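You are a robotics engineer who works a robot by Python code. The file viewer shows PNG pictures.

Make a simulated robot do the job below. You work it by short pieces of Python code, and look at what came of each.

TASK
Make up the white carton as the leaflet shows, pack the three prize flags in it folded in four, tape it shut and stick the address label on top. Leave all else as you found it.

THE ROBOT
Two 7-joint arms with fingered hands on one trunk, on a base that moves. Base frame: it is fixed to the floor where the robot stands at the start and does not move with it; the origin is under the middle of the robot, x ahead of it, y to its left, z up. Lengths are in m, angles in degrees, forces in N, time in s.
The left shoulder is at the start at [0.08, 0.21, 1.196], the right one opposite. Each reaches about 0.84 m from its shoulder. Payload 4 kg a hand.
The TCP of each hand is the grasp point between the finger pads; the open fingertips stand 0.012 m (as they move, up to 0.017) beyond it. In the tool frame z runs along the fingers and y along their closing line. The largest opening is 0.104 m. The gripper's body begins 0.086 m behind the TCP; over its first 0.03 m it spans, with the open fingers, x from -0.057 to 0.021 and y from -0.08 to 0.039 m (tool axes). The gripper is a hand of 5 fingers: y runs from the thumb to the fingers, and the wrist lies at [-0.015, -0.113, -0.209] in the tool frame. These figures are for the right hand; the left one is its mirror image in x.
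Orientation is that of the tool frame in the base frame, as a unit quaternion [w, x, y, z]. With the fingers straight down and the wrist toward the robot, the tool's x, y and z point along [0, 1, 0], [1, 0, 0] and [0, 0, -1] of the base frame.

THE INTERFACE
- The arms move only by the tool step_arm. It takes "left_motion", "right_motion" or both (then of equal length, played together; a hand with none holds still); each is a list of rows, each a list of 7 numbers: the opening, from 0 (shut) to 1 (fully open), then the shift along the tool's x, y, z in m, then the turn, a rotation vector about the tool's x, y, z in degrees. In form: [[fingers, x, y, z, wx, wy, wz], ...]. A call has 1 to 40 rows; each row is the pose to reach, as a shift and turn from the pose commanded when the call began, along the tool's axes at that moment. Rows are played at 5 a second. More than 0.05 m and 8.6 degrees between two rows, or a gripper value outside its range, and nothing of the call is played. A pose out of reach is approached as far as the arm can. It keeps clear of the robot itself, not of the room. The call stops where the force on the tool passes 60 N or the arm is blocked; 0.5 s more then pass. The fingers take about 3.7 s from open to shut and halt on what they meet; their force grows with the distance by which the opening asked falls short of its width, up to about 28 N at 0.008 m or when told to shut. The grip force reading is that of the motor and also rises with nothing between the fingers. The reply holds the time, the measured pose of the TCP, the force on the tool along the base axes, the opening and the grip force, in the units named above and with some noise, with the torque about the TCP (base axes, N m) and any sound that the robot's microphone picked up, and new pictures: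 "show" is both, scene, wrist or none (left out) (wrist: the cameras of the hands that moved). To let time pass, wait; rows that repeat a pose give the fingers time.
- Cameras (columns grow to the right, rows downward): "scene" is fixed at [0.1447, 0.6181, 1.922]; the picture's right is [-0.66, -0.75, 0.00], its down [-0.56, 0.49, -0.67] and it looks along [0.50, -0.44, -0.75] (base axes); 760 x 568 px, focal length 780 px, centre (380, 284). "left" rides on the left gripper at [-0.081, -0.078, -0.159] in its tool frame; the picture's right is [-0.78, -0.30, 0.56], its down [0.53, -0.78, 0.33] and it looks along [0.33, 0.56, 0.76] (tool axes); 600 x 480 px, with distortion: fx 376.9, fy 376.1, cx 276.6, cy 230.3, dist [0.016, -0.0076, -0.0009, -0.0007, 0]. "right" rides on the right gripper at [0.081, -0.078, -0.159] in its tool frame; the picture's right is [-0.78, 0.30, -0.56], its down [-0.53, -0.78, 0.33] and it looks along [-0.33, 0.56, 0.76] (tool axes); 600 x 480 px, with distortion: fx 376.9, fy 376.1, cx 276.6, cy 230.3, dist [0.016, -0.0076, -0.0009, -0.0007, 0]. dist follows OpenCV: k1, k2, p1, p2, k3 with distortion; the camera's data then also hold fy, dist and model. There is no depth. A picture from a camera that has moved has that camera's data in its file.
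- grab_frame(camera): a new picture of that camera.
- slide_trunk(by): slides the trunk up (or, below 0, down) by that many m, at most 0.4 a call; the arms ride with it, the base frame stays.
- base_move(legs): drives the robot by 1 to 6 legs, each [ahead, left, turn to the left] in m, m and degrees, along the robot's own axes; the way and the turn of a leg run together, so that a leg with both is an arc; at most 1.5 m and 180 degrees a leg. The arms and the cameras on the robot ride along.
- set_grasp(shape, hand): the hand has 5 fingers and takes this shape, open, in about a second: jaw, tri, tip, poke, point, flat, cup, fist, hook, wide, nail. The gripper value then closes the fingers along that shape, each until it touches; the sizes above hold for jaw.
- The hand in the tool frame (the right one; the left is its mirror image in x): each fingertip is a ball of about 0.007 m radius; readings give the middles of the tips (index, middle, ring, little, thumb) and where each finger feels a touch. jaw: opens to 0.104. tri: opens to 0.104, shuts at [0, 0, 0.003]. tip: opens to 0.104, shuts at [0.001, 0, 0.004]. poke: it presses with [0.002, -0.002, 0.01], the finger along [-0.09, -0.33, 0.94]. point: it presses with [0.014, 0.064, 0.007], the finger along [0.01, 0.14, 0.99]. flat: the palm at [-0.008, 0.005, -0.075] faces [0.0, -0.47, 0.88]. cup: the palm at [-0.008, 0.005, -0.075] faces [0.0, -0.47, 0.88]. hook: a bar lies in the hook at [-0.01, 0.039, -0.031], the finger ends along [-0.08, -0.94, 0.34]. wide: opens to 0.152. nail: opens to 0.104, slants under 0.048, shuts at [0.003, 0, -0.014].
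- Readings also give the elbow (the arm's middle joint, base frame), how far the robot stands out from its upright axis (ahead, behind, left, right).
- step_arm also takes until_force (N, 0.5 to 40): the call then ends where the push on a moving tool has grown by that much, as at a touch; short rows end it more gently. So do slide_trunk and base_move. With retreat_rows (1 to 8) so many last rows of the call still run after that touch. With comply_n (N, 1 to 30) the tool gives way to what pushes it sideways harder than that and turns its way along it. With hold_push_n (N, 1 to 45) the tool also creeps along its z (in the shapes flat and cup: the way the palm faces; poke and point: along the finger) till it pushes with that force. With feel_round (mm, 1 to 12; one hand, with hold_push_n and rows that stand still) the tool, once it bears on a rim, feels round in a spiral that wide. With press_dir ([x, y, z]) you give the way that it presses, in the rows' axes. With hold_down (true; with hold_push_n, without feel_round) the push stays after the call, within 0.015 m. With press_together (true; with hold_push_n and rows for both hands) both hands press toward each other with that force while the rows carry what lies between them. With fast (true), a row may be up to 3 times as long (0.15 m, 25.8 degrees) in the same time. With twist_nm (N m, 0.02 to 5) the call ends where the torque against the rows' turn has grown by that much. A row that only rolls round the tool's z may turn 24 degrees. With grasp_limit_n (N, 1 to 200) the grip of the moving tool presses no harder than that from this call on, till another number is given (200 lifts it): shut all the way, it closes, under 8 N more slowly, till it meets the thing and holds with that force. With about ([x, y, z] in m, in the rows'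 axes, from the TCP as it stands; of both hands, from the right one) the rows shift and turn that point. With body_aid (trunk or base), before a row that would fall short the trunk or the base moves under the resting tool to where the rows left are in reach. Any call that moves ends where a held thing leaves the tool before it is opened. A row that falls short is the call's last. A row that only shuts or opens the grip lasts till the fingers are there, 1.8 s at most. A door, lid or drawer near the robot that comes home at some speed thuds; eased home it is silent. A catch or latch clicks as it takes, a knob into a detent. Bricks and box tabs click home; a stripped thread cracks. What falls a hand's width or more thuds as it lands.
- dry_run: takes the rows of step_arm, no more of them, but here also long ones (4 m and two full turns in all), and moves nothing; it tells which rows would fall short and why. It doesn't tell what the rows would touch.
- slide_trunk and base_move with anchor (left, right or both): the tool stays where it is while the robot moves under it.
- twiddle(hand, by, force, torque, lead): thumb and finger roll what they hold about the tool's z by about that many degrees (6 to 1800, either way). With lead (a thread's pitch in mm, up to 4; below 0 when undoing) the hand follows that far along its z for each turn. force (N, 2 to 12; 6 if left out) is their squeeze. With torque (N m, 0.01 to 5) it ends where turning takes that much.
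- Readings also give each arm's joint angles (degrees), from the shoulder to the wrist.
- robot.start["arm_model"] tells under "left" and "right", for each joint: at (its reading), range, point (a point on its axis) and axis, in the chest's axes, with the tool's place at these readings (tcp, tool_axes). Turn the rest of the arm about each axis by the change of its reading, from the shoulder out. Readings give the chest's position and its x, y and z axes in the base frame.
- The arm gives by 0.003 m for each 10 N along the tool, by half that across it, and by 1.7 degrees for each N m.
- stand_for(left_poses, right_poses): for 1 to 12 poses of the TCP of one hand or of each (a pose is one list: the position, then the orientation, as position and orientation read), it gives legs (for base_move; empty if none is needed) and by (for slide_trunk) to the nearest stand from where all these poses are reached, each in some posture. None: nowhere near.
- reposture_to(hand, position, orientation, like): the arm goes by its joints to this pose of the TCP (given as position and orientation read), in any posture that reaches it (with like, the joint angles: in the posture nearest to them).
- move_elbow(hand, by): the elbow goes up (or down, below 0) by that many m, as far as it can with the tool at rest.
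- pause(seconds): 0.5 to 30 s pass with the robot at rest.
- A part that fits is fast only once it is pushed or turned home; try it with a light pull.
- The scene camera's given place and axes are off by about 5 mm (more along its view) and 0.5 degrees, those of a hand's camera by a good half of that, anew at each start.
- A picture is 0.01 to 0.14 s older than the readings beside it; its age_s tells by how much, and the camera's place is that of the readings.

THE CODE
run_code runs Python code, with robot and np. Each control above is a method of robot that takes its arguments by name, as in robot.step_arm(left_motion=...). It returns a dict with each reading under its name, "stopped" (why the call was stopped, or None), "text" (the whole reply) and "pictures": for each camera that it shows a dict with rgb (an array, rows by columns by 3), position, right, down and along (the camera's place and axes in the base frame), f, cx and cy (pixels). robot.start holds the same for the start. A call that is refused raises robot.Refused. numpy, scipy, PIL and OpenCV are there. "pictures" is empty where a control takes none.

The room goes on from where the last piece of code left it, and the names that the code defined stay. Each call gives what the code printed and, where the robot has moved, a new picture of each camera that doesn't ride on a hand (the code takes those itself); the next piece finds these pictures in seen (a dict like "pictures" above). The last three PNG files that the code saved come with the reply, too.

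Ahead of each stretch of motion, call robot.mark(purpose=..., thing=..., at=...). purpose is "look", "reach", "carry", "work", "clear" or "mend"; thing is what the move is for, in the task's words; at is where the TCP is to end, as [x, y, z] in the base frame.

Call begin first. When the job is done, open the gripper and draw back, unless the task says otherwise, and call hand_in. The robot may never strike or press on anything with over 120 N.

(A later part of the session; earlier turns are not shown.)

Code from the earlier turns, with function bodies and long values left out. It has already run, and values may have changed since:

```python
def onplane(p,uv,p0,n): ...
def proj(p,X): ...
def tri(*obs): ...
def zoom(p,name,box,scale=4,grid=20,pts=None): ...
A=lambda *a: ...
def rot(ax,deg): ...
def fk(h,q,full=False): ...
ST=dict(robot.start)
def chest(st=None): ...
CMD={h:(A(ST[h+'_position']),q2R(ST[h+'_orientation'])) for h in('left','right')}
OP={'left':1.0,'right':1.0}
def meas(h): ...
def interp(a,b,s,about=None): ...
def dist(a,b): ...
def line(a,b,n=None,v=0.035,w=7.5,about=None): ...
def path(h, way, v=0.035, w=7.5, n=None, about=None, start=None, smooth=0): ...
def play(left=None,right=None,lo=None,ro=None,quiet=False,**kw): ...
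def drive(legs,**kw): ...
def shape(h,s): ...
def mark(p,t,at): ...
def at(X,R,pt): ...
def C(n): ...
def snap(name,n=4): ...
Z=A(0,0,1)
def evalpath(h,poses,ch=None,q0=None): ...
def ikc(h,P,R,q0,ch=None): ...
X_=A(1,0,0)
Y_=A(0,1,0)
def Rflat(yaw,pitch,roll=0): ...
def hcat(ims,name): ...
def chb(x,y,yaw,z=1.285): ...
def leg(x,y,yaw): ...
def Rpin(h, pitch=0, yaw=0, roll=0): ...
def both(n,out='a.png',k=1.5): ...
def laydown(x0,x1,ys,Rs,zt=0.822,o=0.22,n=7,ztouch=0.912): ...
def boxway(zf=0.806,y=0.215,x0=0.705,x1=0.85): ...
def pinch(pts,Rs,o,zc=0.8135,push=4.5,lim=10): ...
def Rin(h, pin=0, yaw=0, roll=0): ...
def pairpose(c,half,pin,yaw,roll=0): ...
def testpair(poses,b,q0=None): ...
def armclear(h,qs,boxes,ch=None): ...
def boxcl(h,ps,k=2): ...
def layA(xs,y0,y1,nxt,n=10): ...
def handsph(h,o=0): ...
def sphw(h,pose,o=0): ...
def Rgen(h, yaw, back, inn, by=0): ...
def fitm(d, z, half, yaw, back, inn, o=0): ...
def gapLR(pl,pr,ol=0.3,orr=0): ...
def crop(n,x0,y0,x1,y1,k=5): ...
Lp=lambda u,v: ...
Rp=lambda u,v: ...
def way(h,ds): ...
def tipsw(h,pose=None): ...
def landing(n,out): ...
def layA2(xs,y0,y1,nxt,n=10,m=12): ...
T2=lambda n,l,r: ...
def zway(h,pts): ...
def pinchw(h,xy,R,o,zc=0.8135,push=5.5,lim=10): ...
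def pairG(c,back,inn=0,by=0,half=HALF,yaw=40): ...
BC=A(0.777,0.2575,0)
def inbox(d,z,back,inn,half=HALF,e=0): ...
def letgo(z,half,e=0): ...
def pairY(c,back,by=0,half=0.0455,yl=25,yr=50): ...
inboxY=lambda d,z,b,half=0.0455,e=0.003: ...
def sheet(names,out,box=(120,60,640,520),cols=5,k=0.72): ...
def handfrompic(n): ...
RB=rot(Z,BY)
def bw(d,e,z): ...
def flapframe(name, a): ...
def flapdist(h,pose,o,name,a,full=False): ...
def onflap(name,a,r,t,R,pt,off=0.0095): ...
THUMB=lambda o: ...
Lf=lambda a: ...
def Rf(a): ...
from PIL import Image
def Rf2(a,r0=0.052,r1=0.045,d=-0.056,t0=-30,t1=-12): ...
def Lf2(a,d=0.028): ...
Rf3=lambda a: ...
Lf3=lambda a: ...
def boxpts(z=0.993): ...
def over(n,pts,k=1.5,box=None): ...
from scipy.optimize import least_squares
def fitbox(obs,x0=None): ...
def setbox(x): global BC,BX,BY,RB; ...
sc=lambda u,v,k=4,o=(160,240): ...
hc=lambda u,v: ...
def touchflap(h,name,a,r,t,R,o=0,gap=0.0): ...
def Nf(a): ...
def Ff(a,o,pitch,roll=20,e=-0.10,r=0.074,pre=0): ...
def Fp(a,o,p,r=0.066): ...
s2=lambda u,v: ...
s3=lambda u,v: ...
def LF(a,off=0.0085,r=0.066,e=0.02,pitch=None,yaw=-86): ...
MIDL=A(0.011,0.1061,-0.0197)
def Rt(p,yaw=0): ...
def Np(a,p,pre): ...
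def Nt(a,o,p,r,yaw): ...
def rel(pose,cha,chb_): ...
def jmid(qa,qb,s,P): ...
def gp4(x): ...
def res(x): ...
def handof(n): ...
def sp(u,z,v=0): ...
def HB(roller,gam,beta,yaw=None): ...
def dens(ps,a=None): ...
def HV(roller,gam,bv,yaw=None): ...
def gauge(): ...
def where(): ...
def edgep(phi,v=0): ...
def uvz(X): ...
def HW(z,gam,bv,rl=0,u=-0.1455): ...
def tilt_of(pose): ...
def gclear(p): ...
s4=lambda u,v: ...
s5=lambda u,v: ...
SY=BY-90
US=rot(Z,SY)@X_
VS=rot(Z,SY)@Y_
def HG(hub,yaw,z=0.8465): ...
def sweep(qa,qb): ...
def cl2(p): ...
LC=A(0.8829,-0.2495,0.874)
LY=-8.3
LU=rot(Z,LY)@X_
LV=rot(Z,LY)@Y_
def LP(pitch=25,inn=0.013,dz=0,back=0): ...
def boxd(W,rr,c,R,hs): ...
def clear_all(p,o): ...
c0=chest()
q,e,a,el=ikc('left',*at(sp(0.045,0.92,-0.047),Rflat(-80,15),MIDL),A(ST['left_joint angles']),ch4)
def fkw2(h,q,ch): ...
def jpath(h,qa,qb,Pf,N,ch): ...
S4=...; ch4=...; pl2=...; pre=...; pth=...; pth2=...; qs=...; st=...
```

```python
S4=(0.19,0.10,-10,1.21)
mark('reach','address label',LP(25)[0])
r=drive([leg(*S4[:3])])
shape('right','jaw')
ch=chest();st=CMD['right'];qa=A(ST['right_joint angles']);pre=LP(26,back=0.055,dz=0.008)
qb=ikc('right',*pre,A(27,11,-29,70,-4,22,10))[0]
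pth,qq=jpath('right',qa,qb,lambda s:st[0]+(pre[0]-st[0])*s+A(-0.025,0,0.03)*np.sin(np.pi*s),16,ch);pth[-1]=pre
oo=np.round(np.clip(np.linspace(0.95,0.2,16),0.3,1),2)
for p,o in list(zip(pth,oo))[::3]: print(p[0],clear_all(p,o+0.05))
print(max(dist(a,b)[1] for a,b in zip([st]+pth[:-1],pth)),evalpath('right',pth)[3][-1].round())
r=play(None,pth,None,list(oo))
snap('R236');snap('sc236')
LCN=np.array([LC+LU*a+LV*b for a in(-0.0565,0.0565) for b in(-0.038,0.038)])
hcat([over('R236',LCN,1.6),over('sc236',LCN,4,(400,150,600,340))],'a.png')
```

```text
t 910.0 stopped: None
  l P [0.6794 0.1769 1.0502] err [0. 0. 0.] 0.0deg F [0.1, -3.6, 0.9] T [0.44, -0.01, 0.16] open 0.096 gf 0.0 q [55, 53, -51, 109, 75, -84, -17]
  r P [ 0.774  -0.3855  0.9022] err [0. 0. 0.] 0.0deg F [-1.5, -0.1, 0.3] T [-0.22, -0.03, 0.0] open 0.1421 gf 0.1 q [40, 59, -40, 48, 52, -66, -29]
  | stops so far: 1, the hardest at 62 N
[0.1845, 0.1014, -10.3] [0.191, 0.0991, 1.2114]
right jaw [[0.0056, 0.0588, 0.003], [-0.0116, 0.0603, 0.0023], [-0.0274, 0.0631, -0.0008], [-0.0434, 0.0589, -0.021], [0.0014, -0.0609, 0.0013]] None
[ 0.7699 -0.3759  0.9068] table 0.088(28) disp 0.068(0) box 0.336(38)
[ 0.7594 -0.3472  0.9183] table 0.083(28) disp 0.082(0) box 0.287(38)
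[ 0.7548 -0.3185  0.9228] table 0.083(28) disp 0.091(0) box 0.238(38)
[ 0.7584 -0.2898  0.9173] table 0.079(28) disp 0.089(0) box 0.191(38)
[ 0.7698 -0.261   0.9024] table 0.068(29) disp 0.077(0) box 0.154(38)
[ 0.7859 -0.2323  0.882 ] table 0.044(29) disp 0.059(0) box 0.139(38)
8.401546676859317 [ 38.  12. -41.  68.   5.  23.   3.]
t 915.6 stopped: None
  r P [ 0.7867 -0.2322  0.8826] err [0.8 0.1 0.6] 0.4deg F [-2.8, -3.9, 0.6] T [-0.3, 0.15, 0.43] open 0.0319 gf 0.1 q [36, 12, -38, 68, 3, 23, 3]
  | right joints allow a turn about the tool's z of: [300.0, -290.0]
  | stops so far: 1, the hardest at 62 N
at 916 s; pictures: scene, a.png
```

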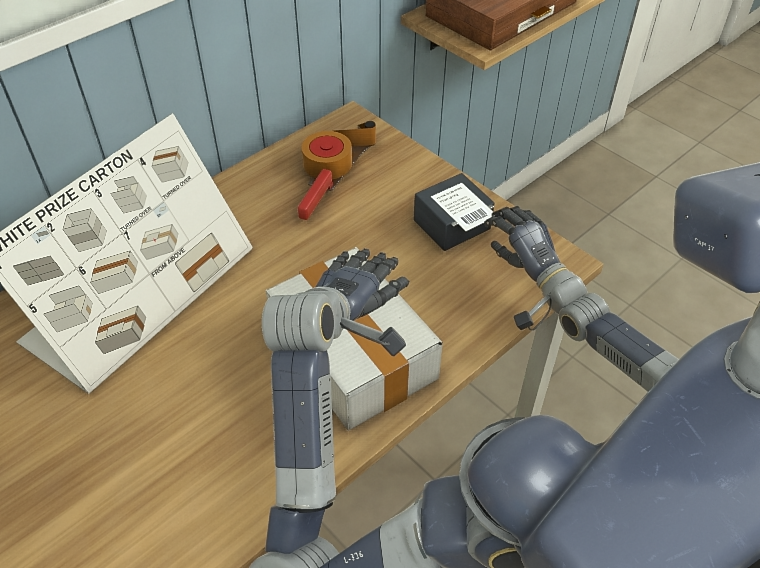

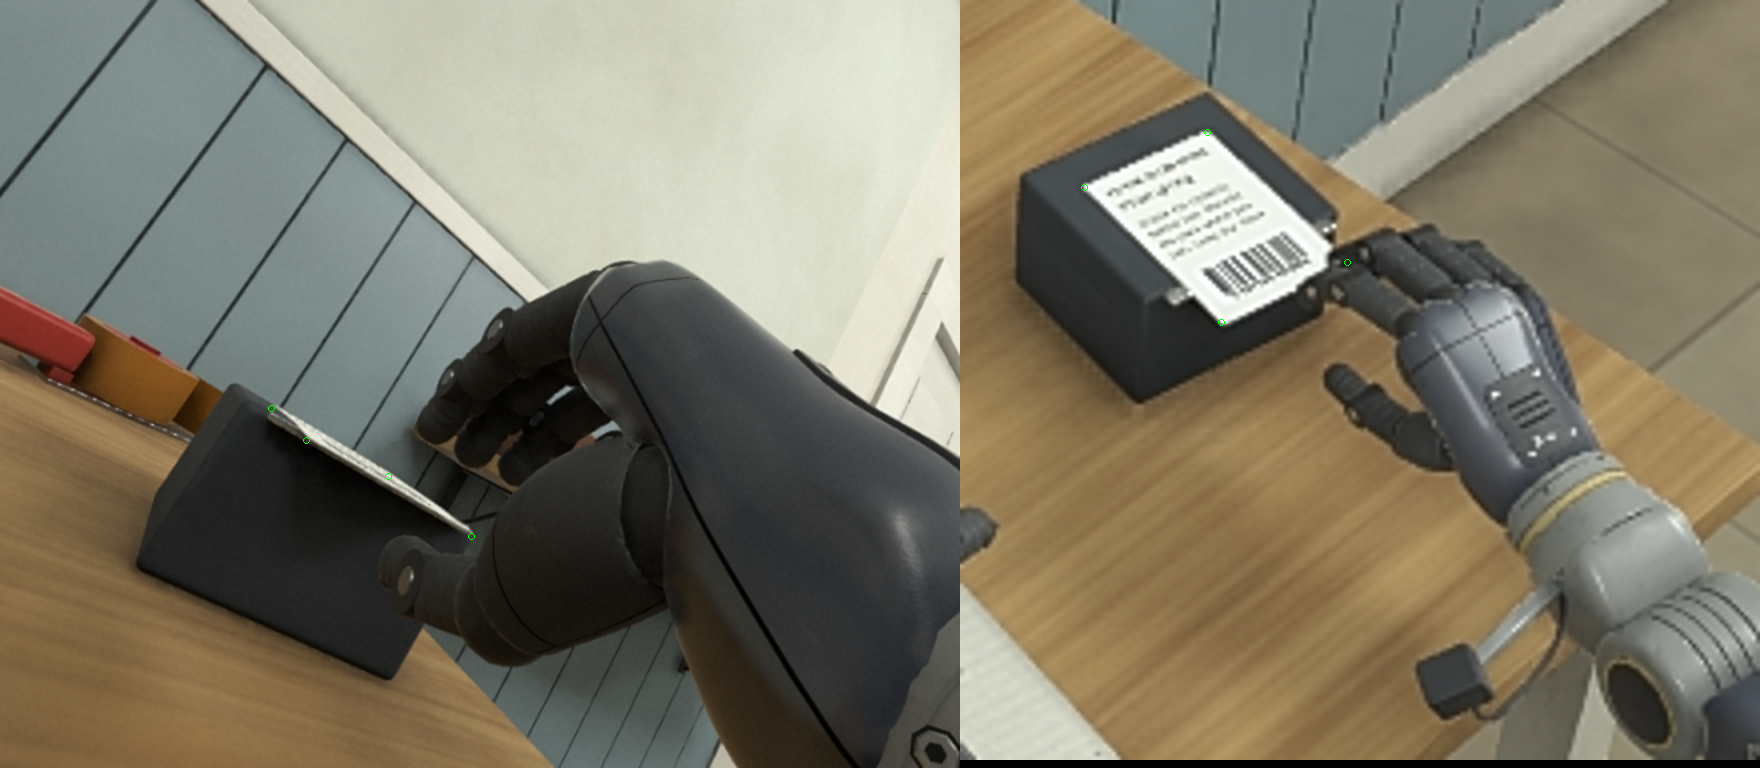

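```python
gl=LP(25,inn=0.015,dz=0.0022)
r=play(None,line(CMD['right'],gl,n=4)+[gl],None,[0.27,0.23,0.2,0.18,0.0],grasp_limit_n=10)
snap('R237');snap('sc237');print(ST['right_touch'])
hcat([over('R237',LCN,2.6,(100,170,450,460)),over('sc237',LCN,5,(400,150,560,300))],'a.png')
```

```text
t 918.4 stopped: None
  r P [ 0.8428 -0.2408  0.8783] err [ 0.5 -0.3  2.1] 0.5deg F [-1.3, -3.9, 2.1] T [-0.37, -0.02, 0.42] open 0.0 gf 9.8 q [23, 23, -32, 52, 14, 28, -1]
  | right_touch: [[0.0056, 0.0011, 0.006], [-0.0111, 0.0013, 0.0062], [-0.0276, 0.0002, 0.0025], -, [0.0005, -0.002, -0.0018]]
  | right joints allow a turn about the tool's z of: [310.0, -290.0]
  | stops so far: 1, the hardest at 62 N
[[0.0056, 0.0011, 0.006], [-0.0111, 0.0013, 0.0062], [-0.0276, 0.0002, 0.0025], None, [0.0005, -0.002, -0.0018]]
at 918 s; pictures: scene, a.png
```

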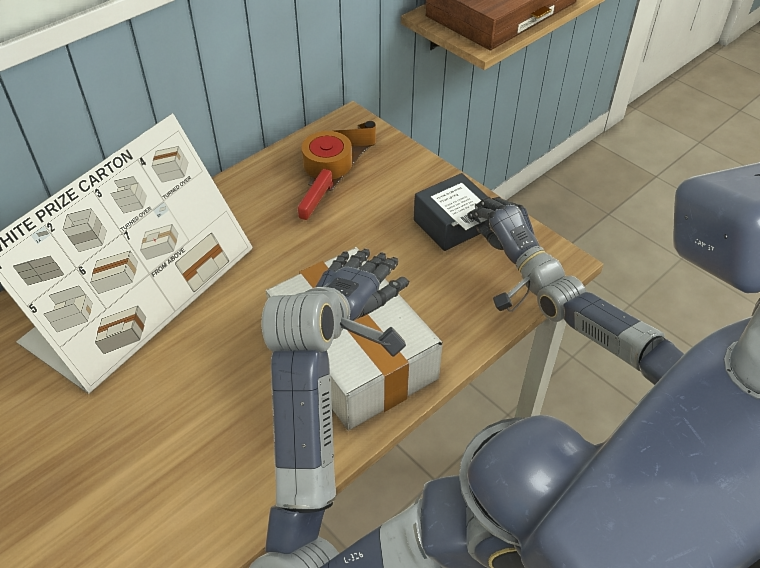

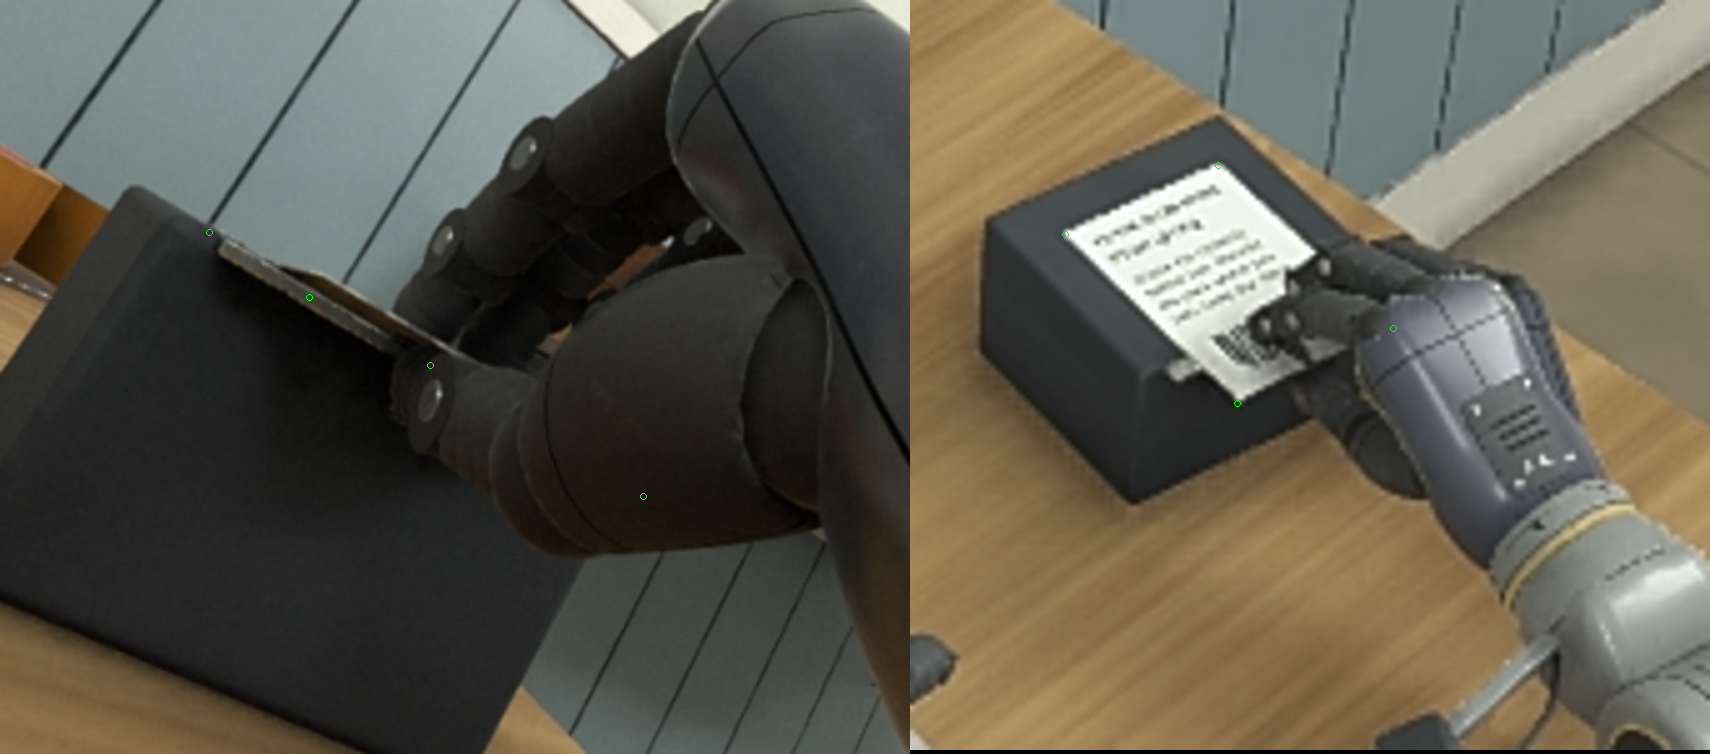

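```python
cr=CMD['right']
u1=(cr[0]-LU*0.012+Z*0.03,cr[1]);u2=(cr[0]-LU*0.04+Z*0.075,cr[1])
mark('carry','address label',sp(-0.0415,0.94,-0.044))
r=play(None,path('right',[u1,u2],v=0.018,smooth=0.5),None,0.0)
snap('R238');snap('sc238');print(ST['right_touch'])
hcat([Image.fromarray(C('R238')['rgb']).resize((900,720)),crop('sc238',400,120,600,300,4)],'a.png')
```

```text
t 919.9 stopped: None
  r P [ 0.803  -0.2349  0.9517] err [ 0.3 -0.1  0.5] 0.1deg F [-0.7, -2.4, -0.7] T [-0.29, -0.07, 0.15] open 0.0 gf 9.9 q [34, 15, -36, 77, 6, 12, 2]
  | right_touch: [[0.0072, 0.0008, 0.0037], [-0.0109, -0.001, 0.0031], -, -, [-0.0001, 0.0, 0.003]]
  | right joints allow a turn about the tool's z of: [310.0, -140.0]
  | stops so far: 1, the hardest at 62 N
[[0.0072, 0.0008, 0.0037], [-0.0109, -0.001, 0.0031], None, None, [-0.0001, 0.0, 0.003]]
at 920 s; pictures: scene, a.png
```

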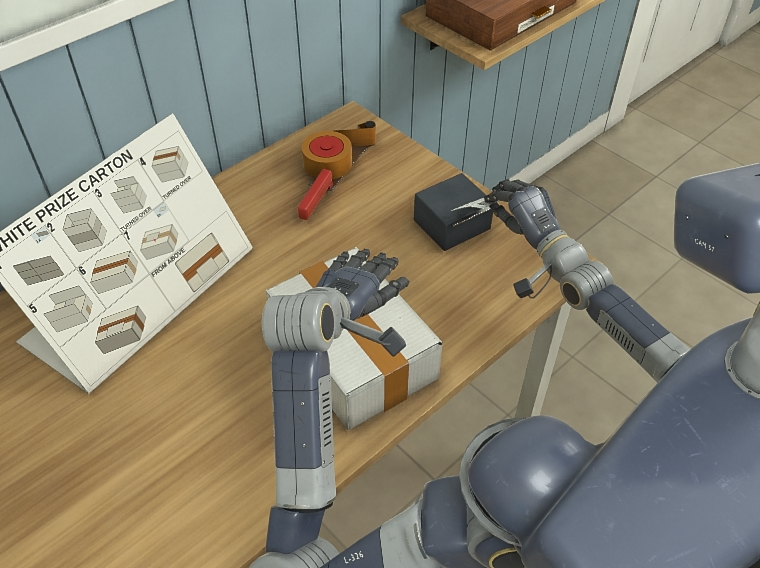

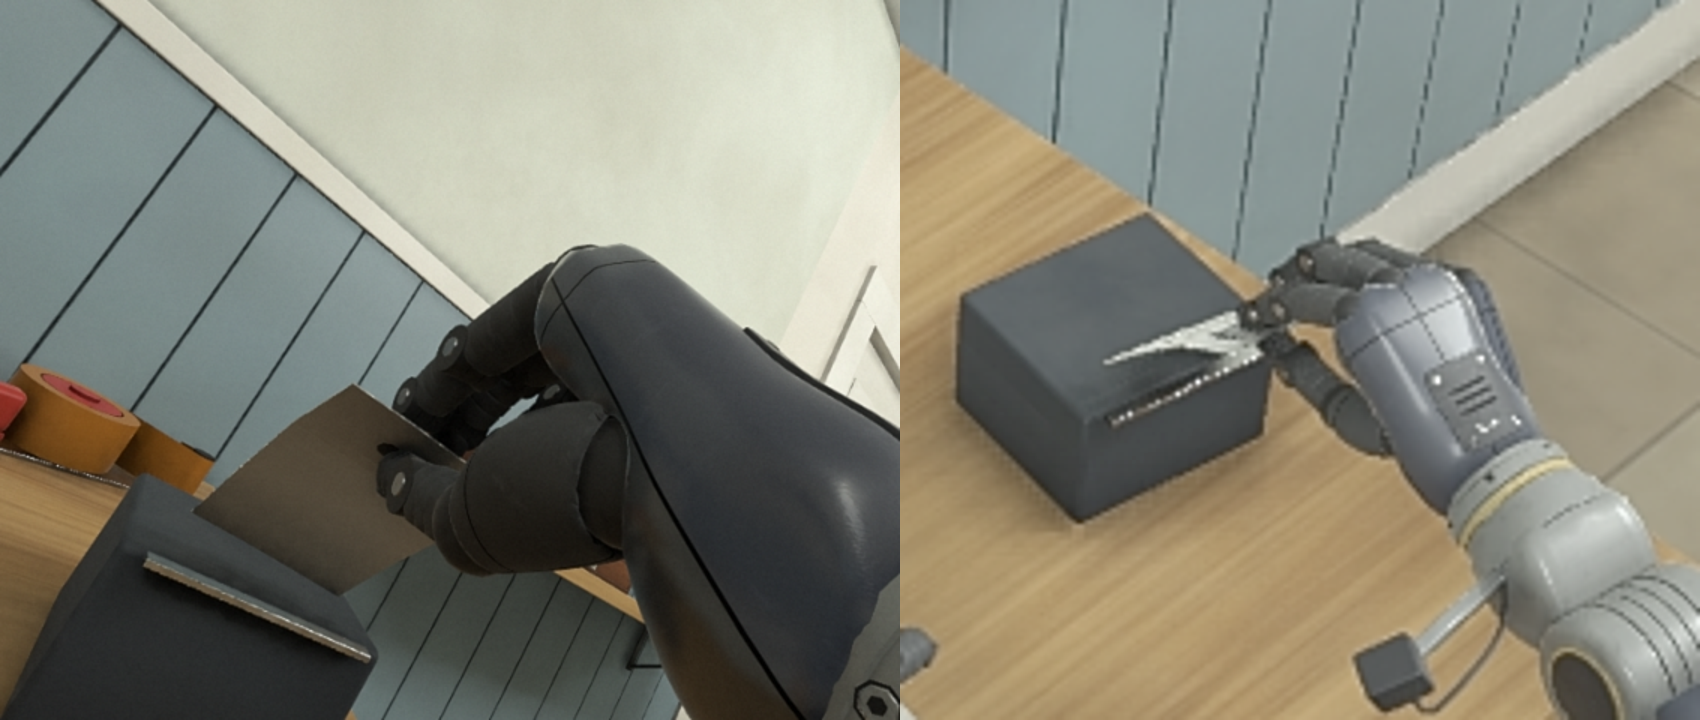

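```python
import inspect
snap('sc239'); snap('R239'); snap('L239')
print(CMD, OP)
```

```text
{'left': (array([0.6794, 0.1769, 1.0502]), array([[ 0.8823,  0.4585,  0.1065],
       [ 0.4707, -0.8601, -0.1966],
       [ 0.0014,  0.2236, -0.9747]])), 'right': (array([ 0.8027, -0.2348,  0.9512]), array([[ 0.1444,  0.4182,  0.8968],
       [ 0.9895, -0.061 , -0.1308],
       [ 0.    ,  0.9063, -0.4226]]))} {'left': 1.0, 'right': 0.0}
at 920 s; pictures: none, as the robot has not moved
```

```python
zoom(C('sc239'),'a.png',(0,0,760,568),scale=2,grid=40)
zoom(C('R239'),'b.png',(0,0,600,480),scale=2.5,grid=40)
zoom(C('L239'),'c.png',(0,0,600,480),scale=2,grid=40)
print(proj(C('sc239'),CMD['right'][0]))
```

```text
[[492.0729 200.8654]]
at 920 s; pictures: a.png, b.png, c.png
```

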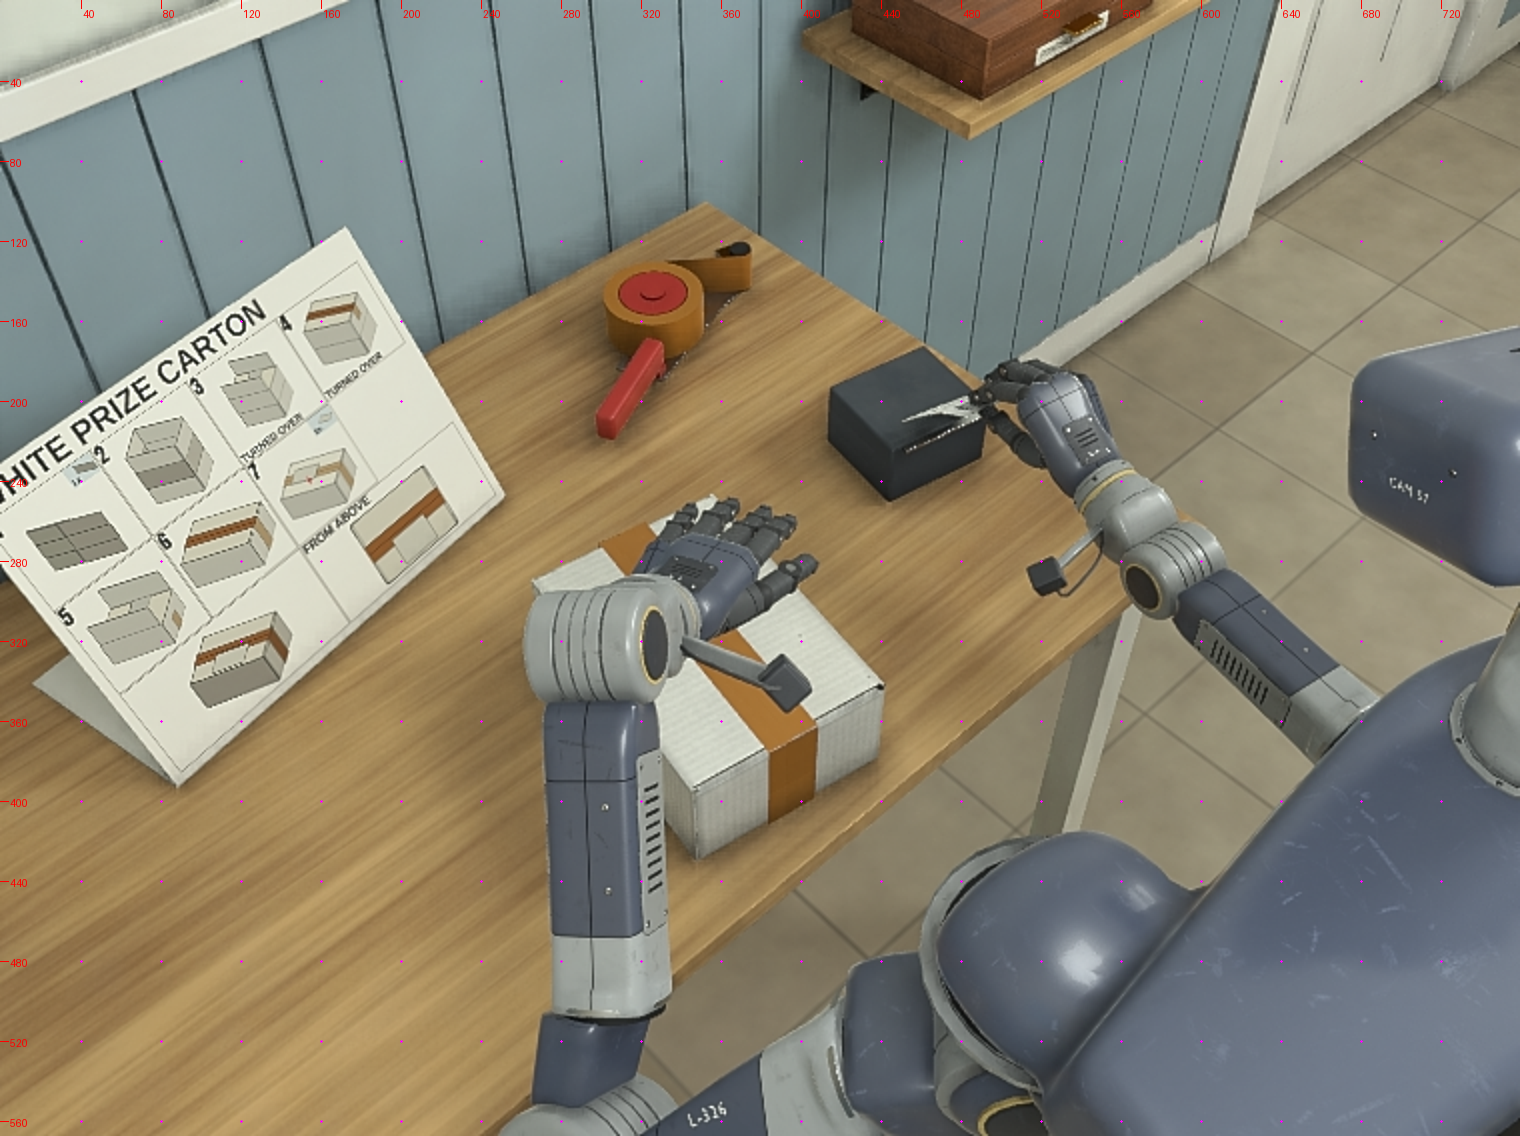

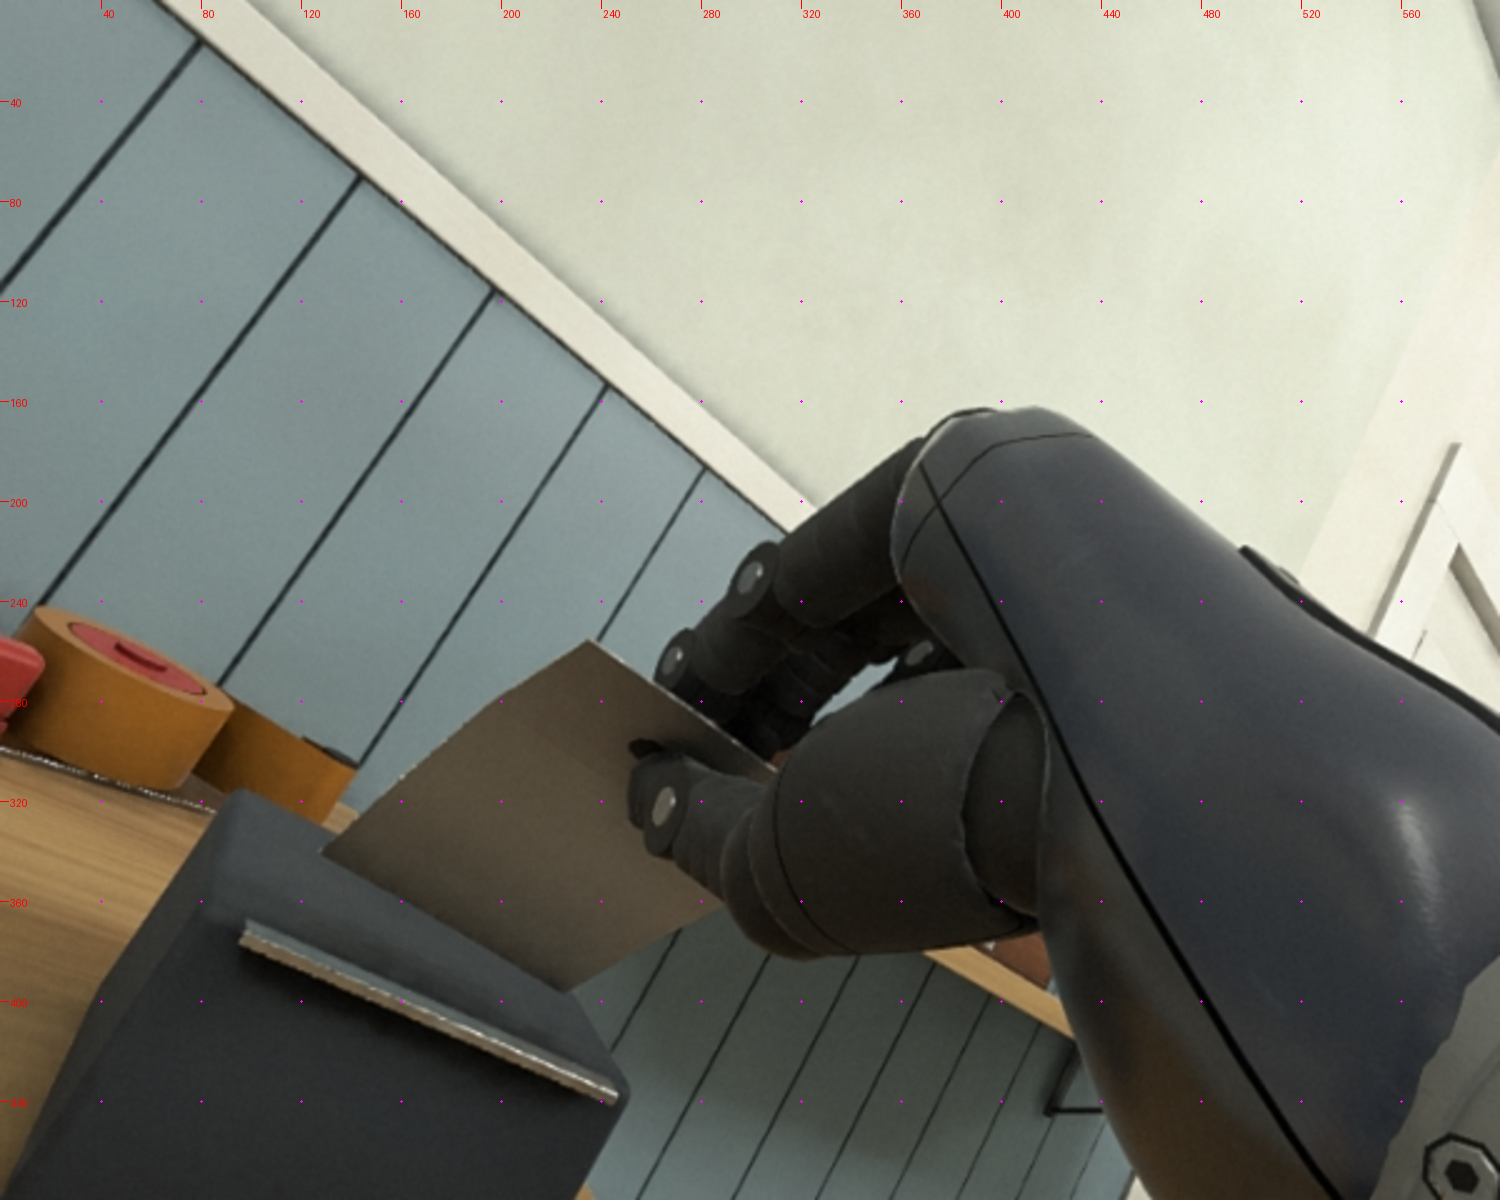

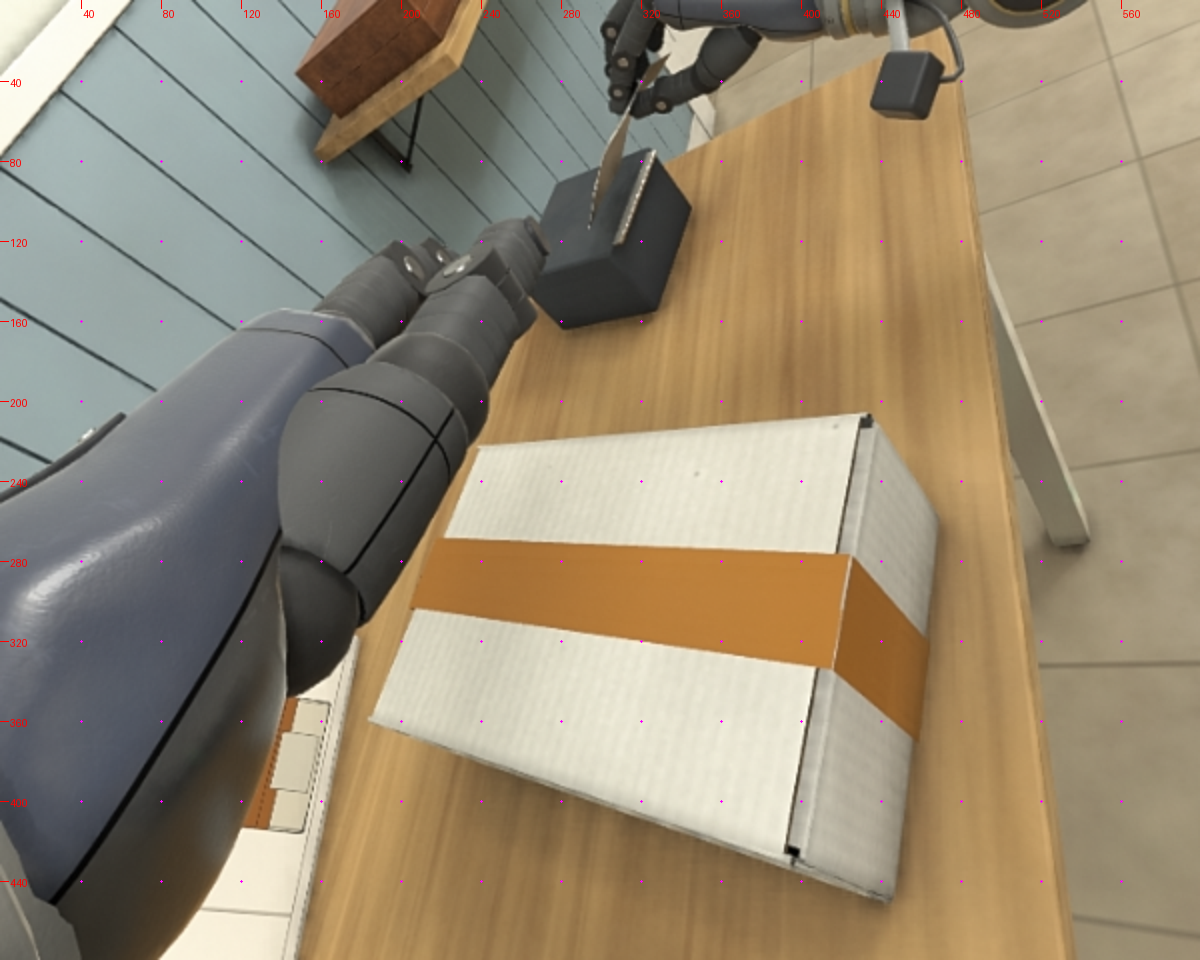

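```python
zoom(C('L239'),'a.png',(270,0,370,130),scale=8,grid=10)
zoom(C('sc239'),'b.png',(430,170,520,240),scale=10,grid=10)
s=C('sc239');Lc=C('L239');Rc=C('R239')
nl,e=tri((Rc,(235.2,255.5)),(Lc,(333.5,27)));print(nl,e)
fl,e=tri((Rc,(128,340)),(Lc,(294,113.5)),(s,(450.5,209.5)));print(fl,e)
print(np.linalg.norm(nl-fl))
P,R=meas('right');print(R.T@(nl-P),R.T@(fl-P))
zoom(C('sc239'),'c.png',(80,200,260,360),scale=7,grid=0)
```

```text
[ 0.7567 -0.1907  0.9715] [0.0152, 0.0152]
[ 0.8809 -0.2078  0.8907] [0.001, 0.0018, 0.0025]
0.14915365583315332
[ 0.037  -0.004  -0.0557] [ 0.0381 -0.0243  0.0921]
at 920 s; pictures: a.png, b.png, c.png
```

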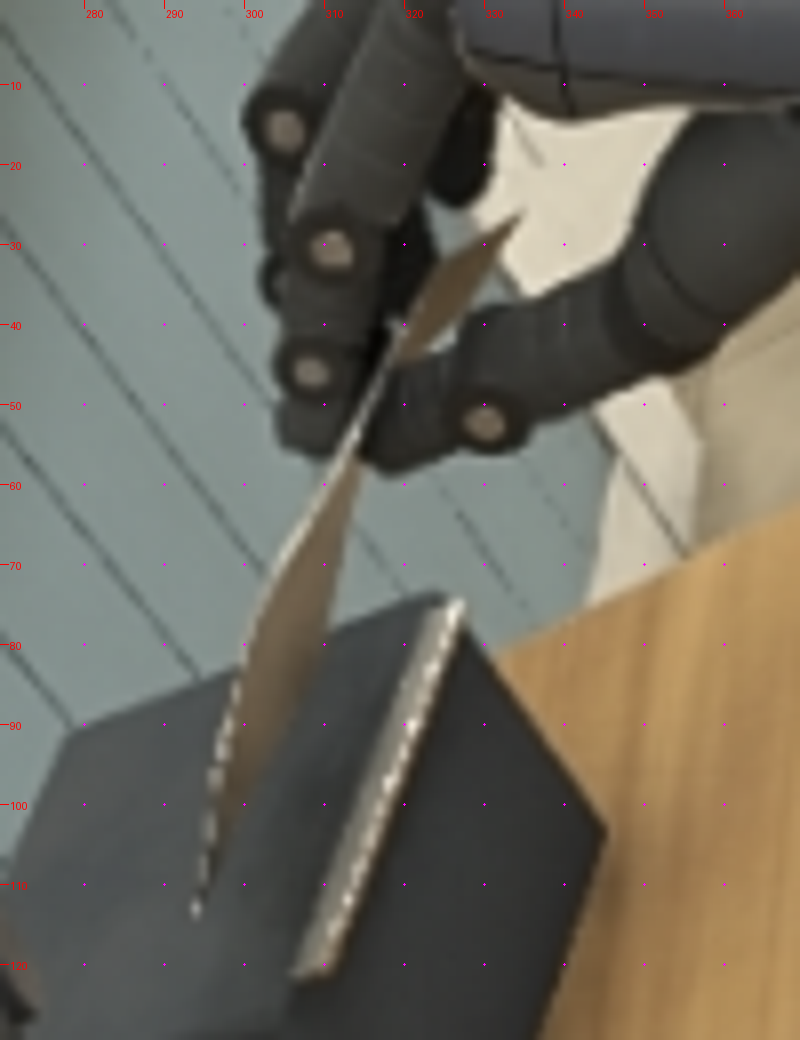

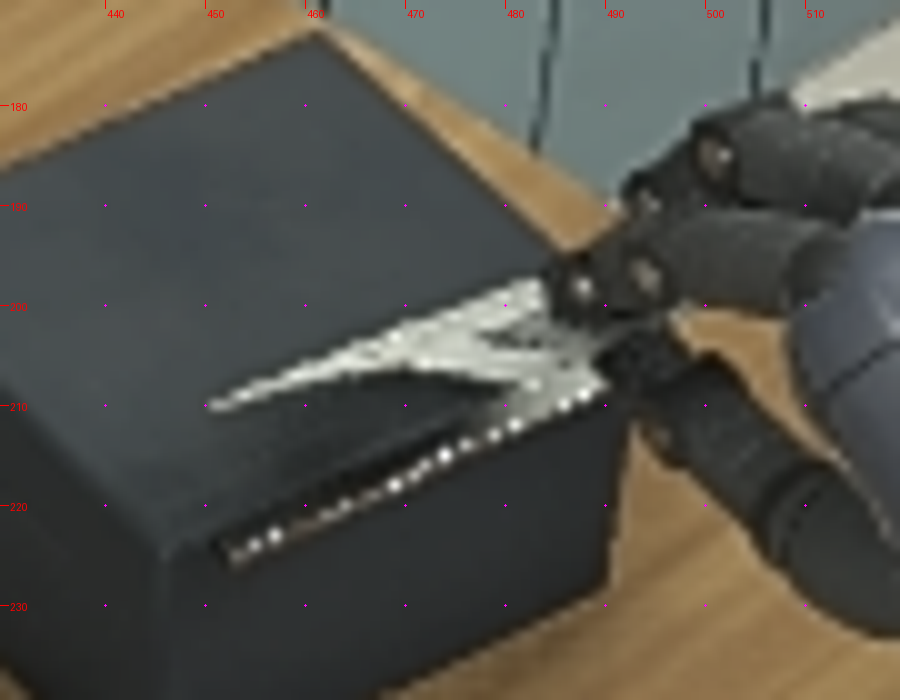

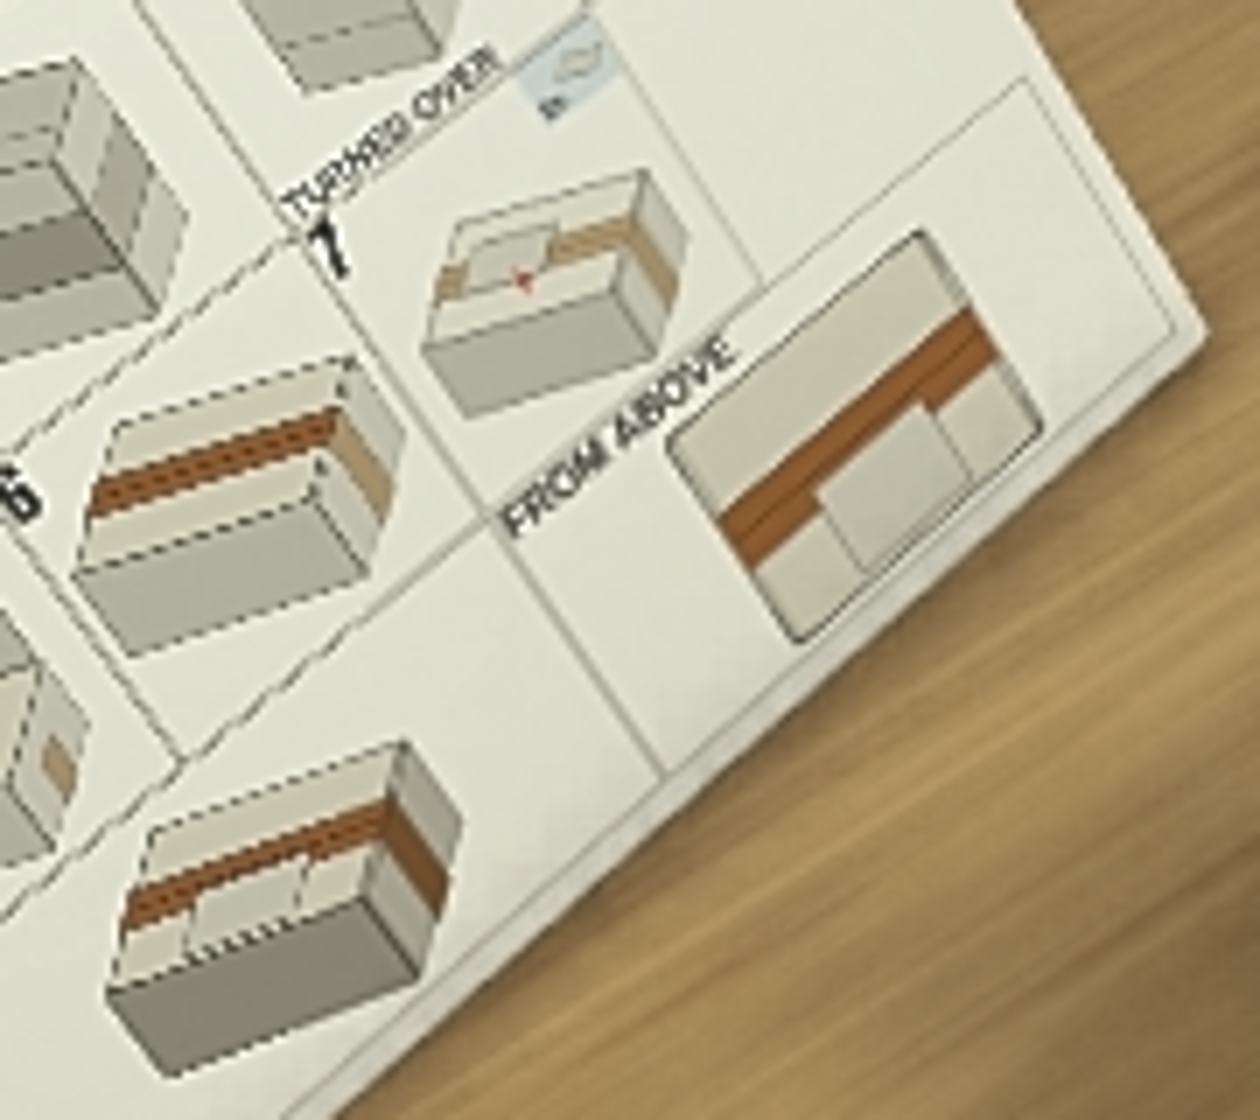

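```python
nl,e=tri((Rc,(235.2,255.5)),(Lc,(318.5,39.5)),(s,(486.5,210)));print(nl,e)
nl,e=tri((Rc,(235.2,255.5)),(Lc,(318.5,39.5)));print(nl,e)
fr,e=tri((Rc,(226.5,396.5)),(Lc,(309.5,79)));print(fr,e)
print(np.linalg.norm(nl-fl),np.linalg.norm(fr-fl))
for X in (nl,fl,fr): print(R.T@(X-P), uvz(X))
k1,e=tri((Rc,(198,279)),(Lc,(303,72)));print(k1,e,R.T@(k1-P))
# plane x=0.038 in the tool frame: left edge profile
for uv in [(235.2,255.5),(216,268),(198,279),(180,294),(160,311),(144,325),(128,340)]:
    X=onplane(Rc,uv,P+R@A(0.038,0,0),R[:,0]);print(uv,R.T@(X-P))
for uv in [(318.5,39.5),(313,52),(308,62),(303,72),(299,87),(296,100),(294,113.5)]:
    X=onplane(Lc,uv,P+R@A(0.038,0,0),R[:,0]);print(uv,R.T@(X-P))
for uv in [(333.5,27),(309.5,79)]:
    X=onplane(Lc,uv,P+R@A(-0.038,0,0),R[:,0]);print(uv,R.T@(X-P))
X=onplane(Rc,(226.5,396.5),P+R@A(-0.038,0,0),R[:,0]);print(R.T@(X-P))
print(ST.get('right_fingertips'),[l for l in ST['text'].split('\n') if 'right_f' in l] if 'text' in ST else ST.keys())
zoom(Rc,'a.png',(100,230,340,420),scale=6,grid=20)
```

```text
[ 0.7814 -0.1973  0.9686] [0.009, 0.0109, 0.0021]
[ 0.7826 -0.1994  0.9689] [0.0099, 0.0099]
[ 0.872  -0.2846  0.8859] [0.0016, 0.0016]
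0.12587891638504395 0.07745656012101985
[ 0.0322  0.005  -0.0302] [ 0.0247 -0.3063  0.9689]
[ 0.0381 -0.0243  0.0921] [ 0.1233 -0.3023  0.8907]
[-0.0391 -0.0279  0.0962] [ 0.1241 -0.3796  0.8859]
[ 0.8246 -0.2029  0.9459] [0.0021, 0.0021] [0.0348 0.0019 0.0176]
(235.2, 255.5) [ 0.038  -0.0015 -0.0255]
(216, 268) [ 0.038  -0.0024 -0.0084]
(198, 279) [ 0.038  -0.0028  0.011 ]
(180, 294) [ 0.038  -0.0066  0.03  ]
(160, 311) [ 0.038  -0.0117  0.0539]
(144, 325) [ 0.038  -0.0169  0.0754]
(128, 340) [ 0.038  -0.0236  0.0981]
(318.5, 39.5) [ 0.038   0.0131 -0.0453]
(313, 52) [ 0.038   0.0095 -0.0251]
(308, 62) [ 0.038   0.0069 -0.0071]
(303, 72) [0.038  0.0043 0.0122]
(299, 87) [ 0.038  -0.0042  0.0401]
(296, 100) [ 0.038  -0.0128  0.0663]
(294, 113.5) [ 0.038  -0.024   0.0949]
(333.5, 27) [-0.038  -0.0069 -0.0111]
(309.5, 79) [-0.038  -0.0263  0.0936]
[-0.038  -0.0291  0.0963]
[[0.0053, 0.0067, 0.0044], [-0.0112, 0.0047, 0.0037], [-0.0274, 0.002, 0.0005], [-0.0426, 0.0028, -0.0117], [0.0008, -0.0053, 0.0028]] ['right_ft_force: [-0.7, -2.4, -0.7]', 'right_fingertips: [[0.0053, 0.0067, 0.0044], [-0.0112, 0.0047, 0.0037], [-0.0274, 0.002, 0.0005], [-0.0426, 0.0028, -0.0117], [0.0008, -0.0053, 0.0028]]']
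at 920 s; pictures: a.png
```

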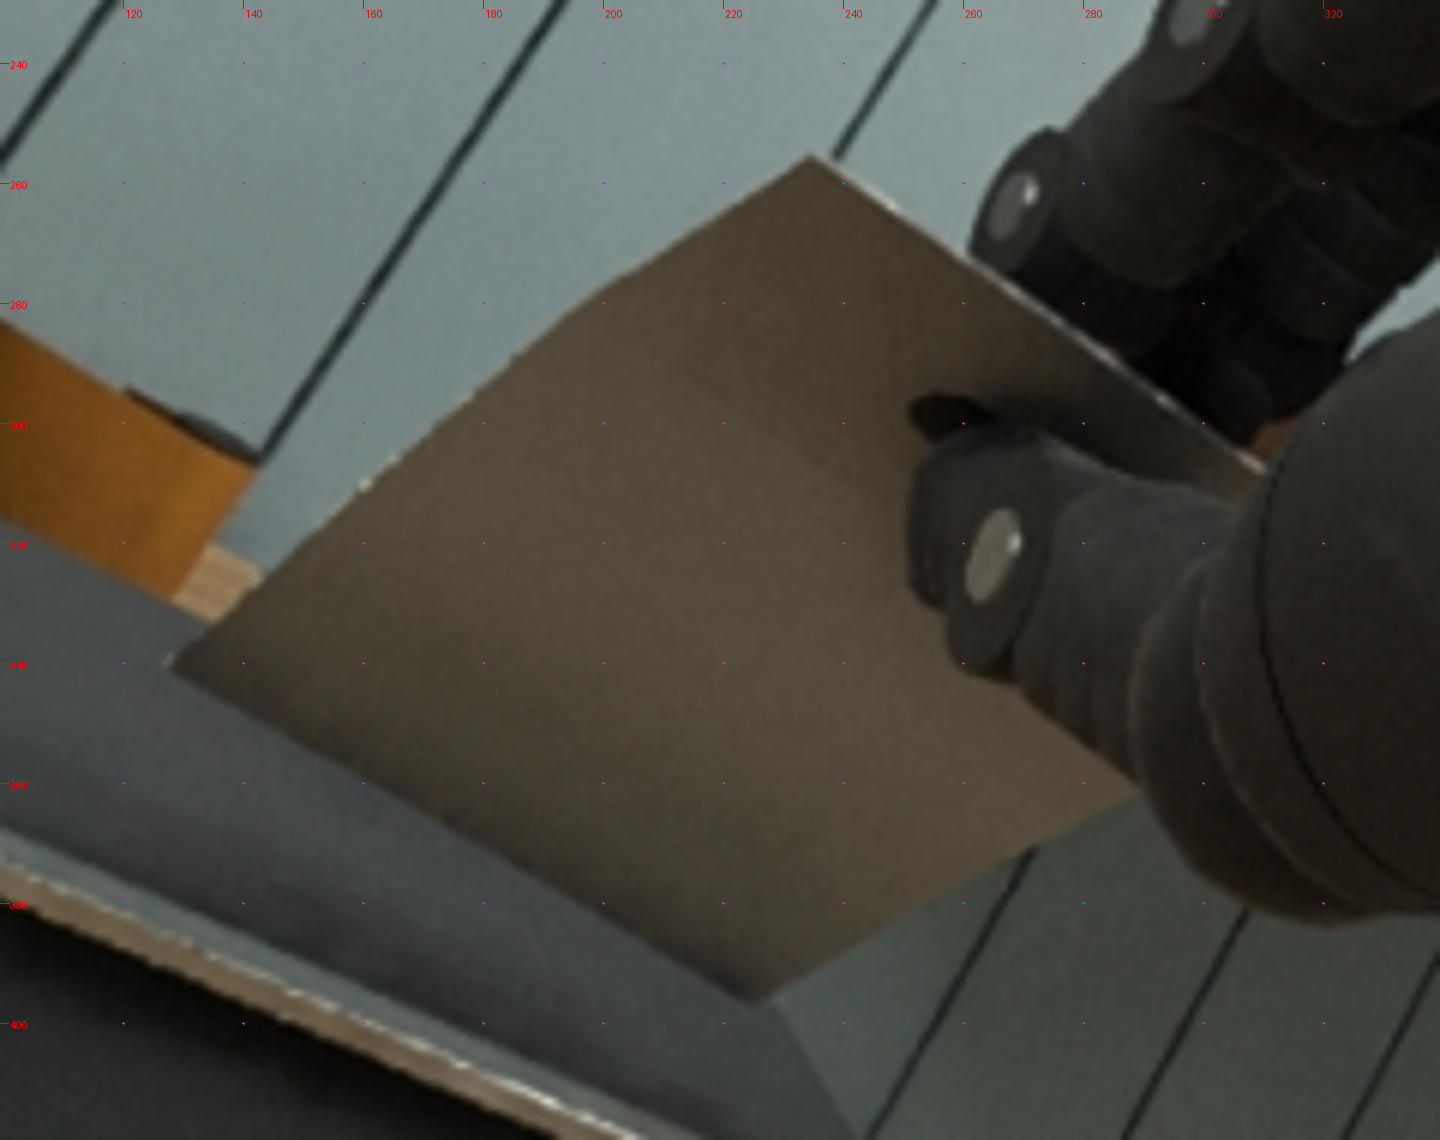

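```python
FL=A(0.0381,-0.0240,0.094);FR=A(-0.0385,-0.0280,0.0955);FM=(FL+FR)/2
print(ST['left_fingertips'])
for roll in (-3,0,3):
    Rr=Rpin('right',65,SY,roll)
    e=Rr@(FL-FR);print(roll,e,'edge yaw',np.degrees(np.arctan2(-e[0],e[1])),Rr@FM)
print(US,VS)
```

```text
[[-0.0121, 0.0959, -0.0253], [0.0101, 0.1021, -0.0153], [0.0333, 0.0973, -0.024], [0.0549, 0.077, -0.0378], [-0.04, 0.0566, -0.0471]]
-3 [0.0099 0.0761 0.0002] edge yaw -7.429986437732845 [ 0.0739 -0.0129 -0.0635]
0 [0.0099 0.076  0.0043] edge yaw -7.430367024992617 [ 0.0743 -0.0096 -0.0636]
3 [0.0099 0.0756 0.0083] edge yaw -7.4314313740568005 [ 0.0747 -0.0063 -0.0635]
[ 0.9922 -0.125   0.    ] [0.125  0.9922 0.    ]
at 920 s; pictures: none, as the robot has not moved
```

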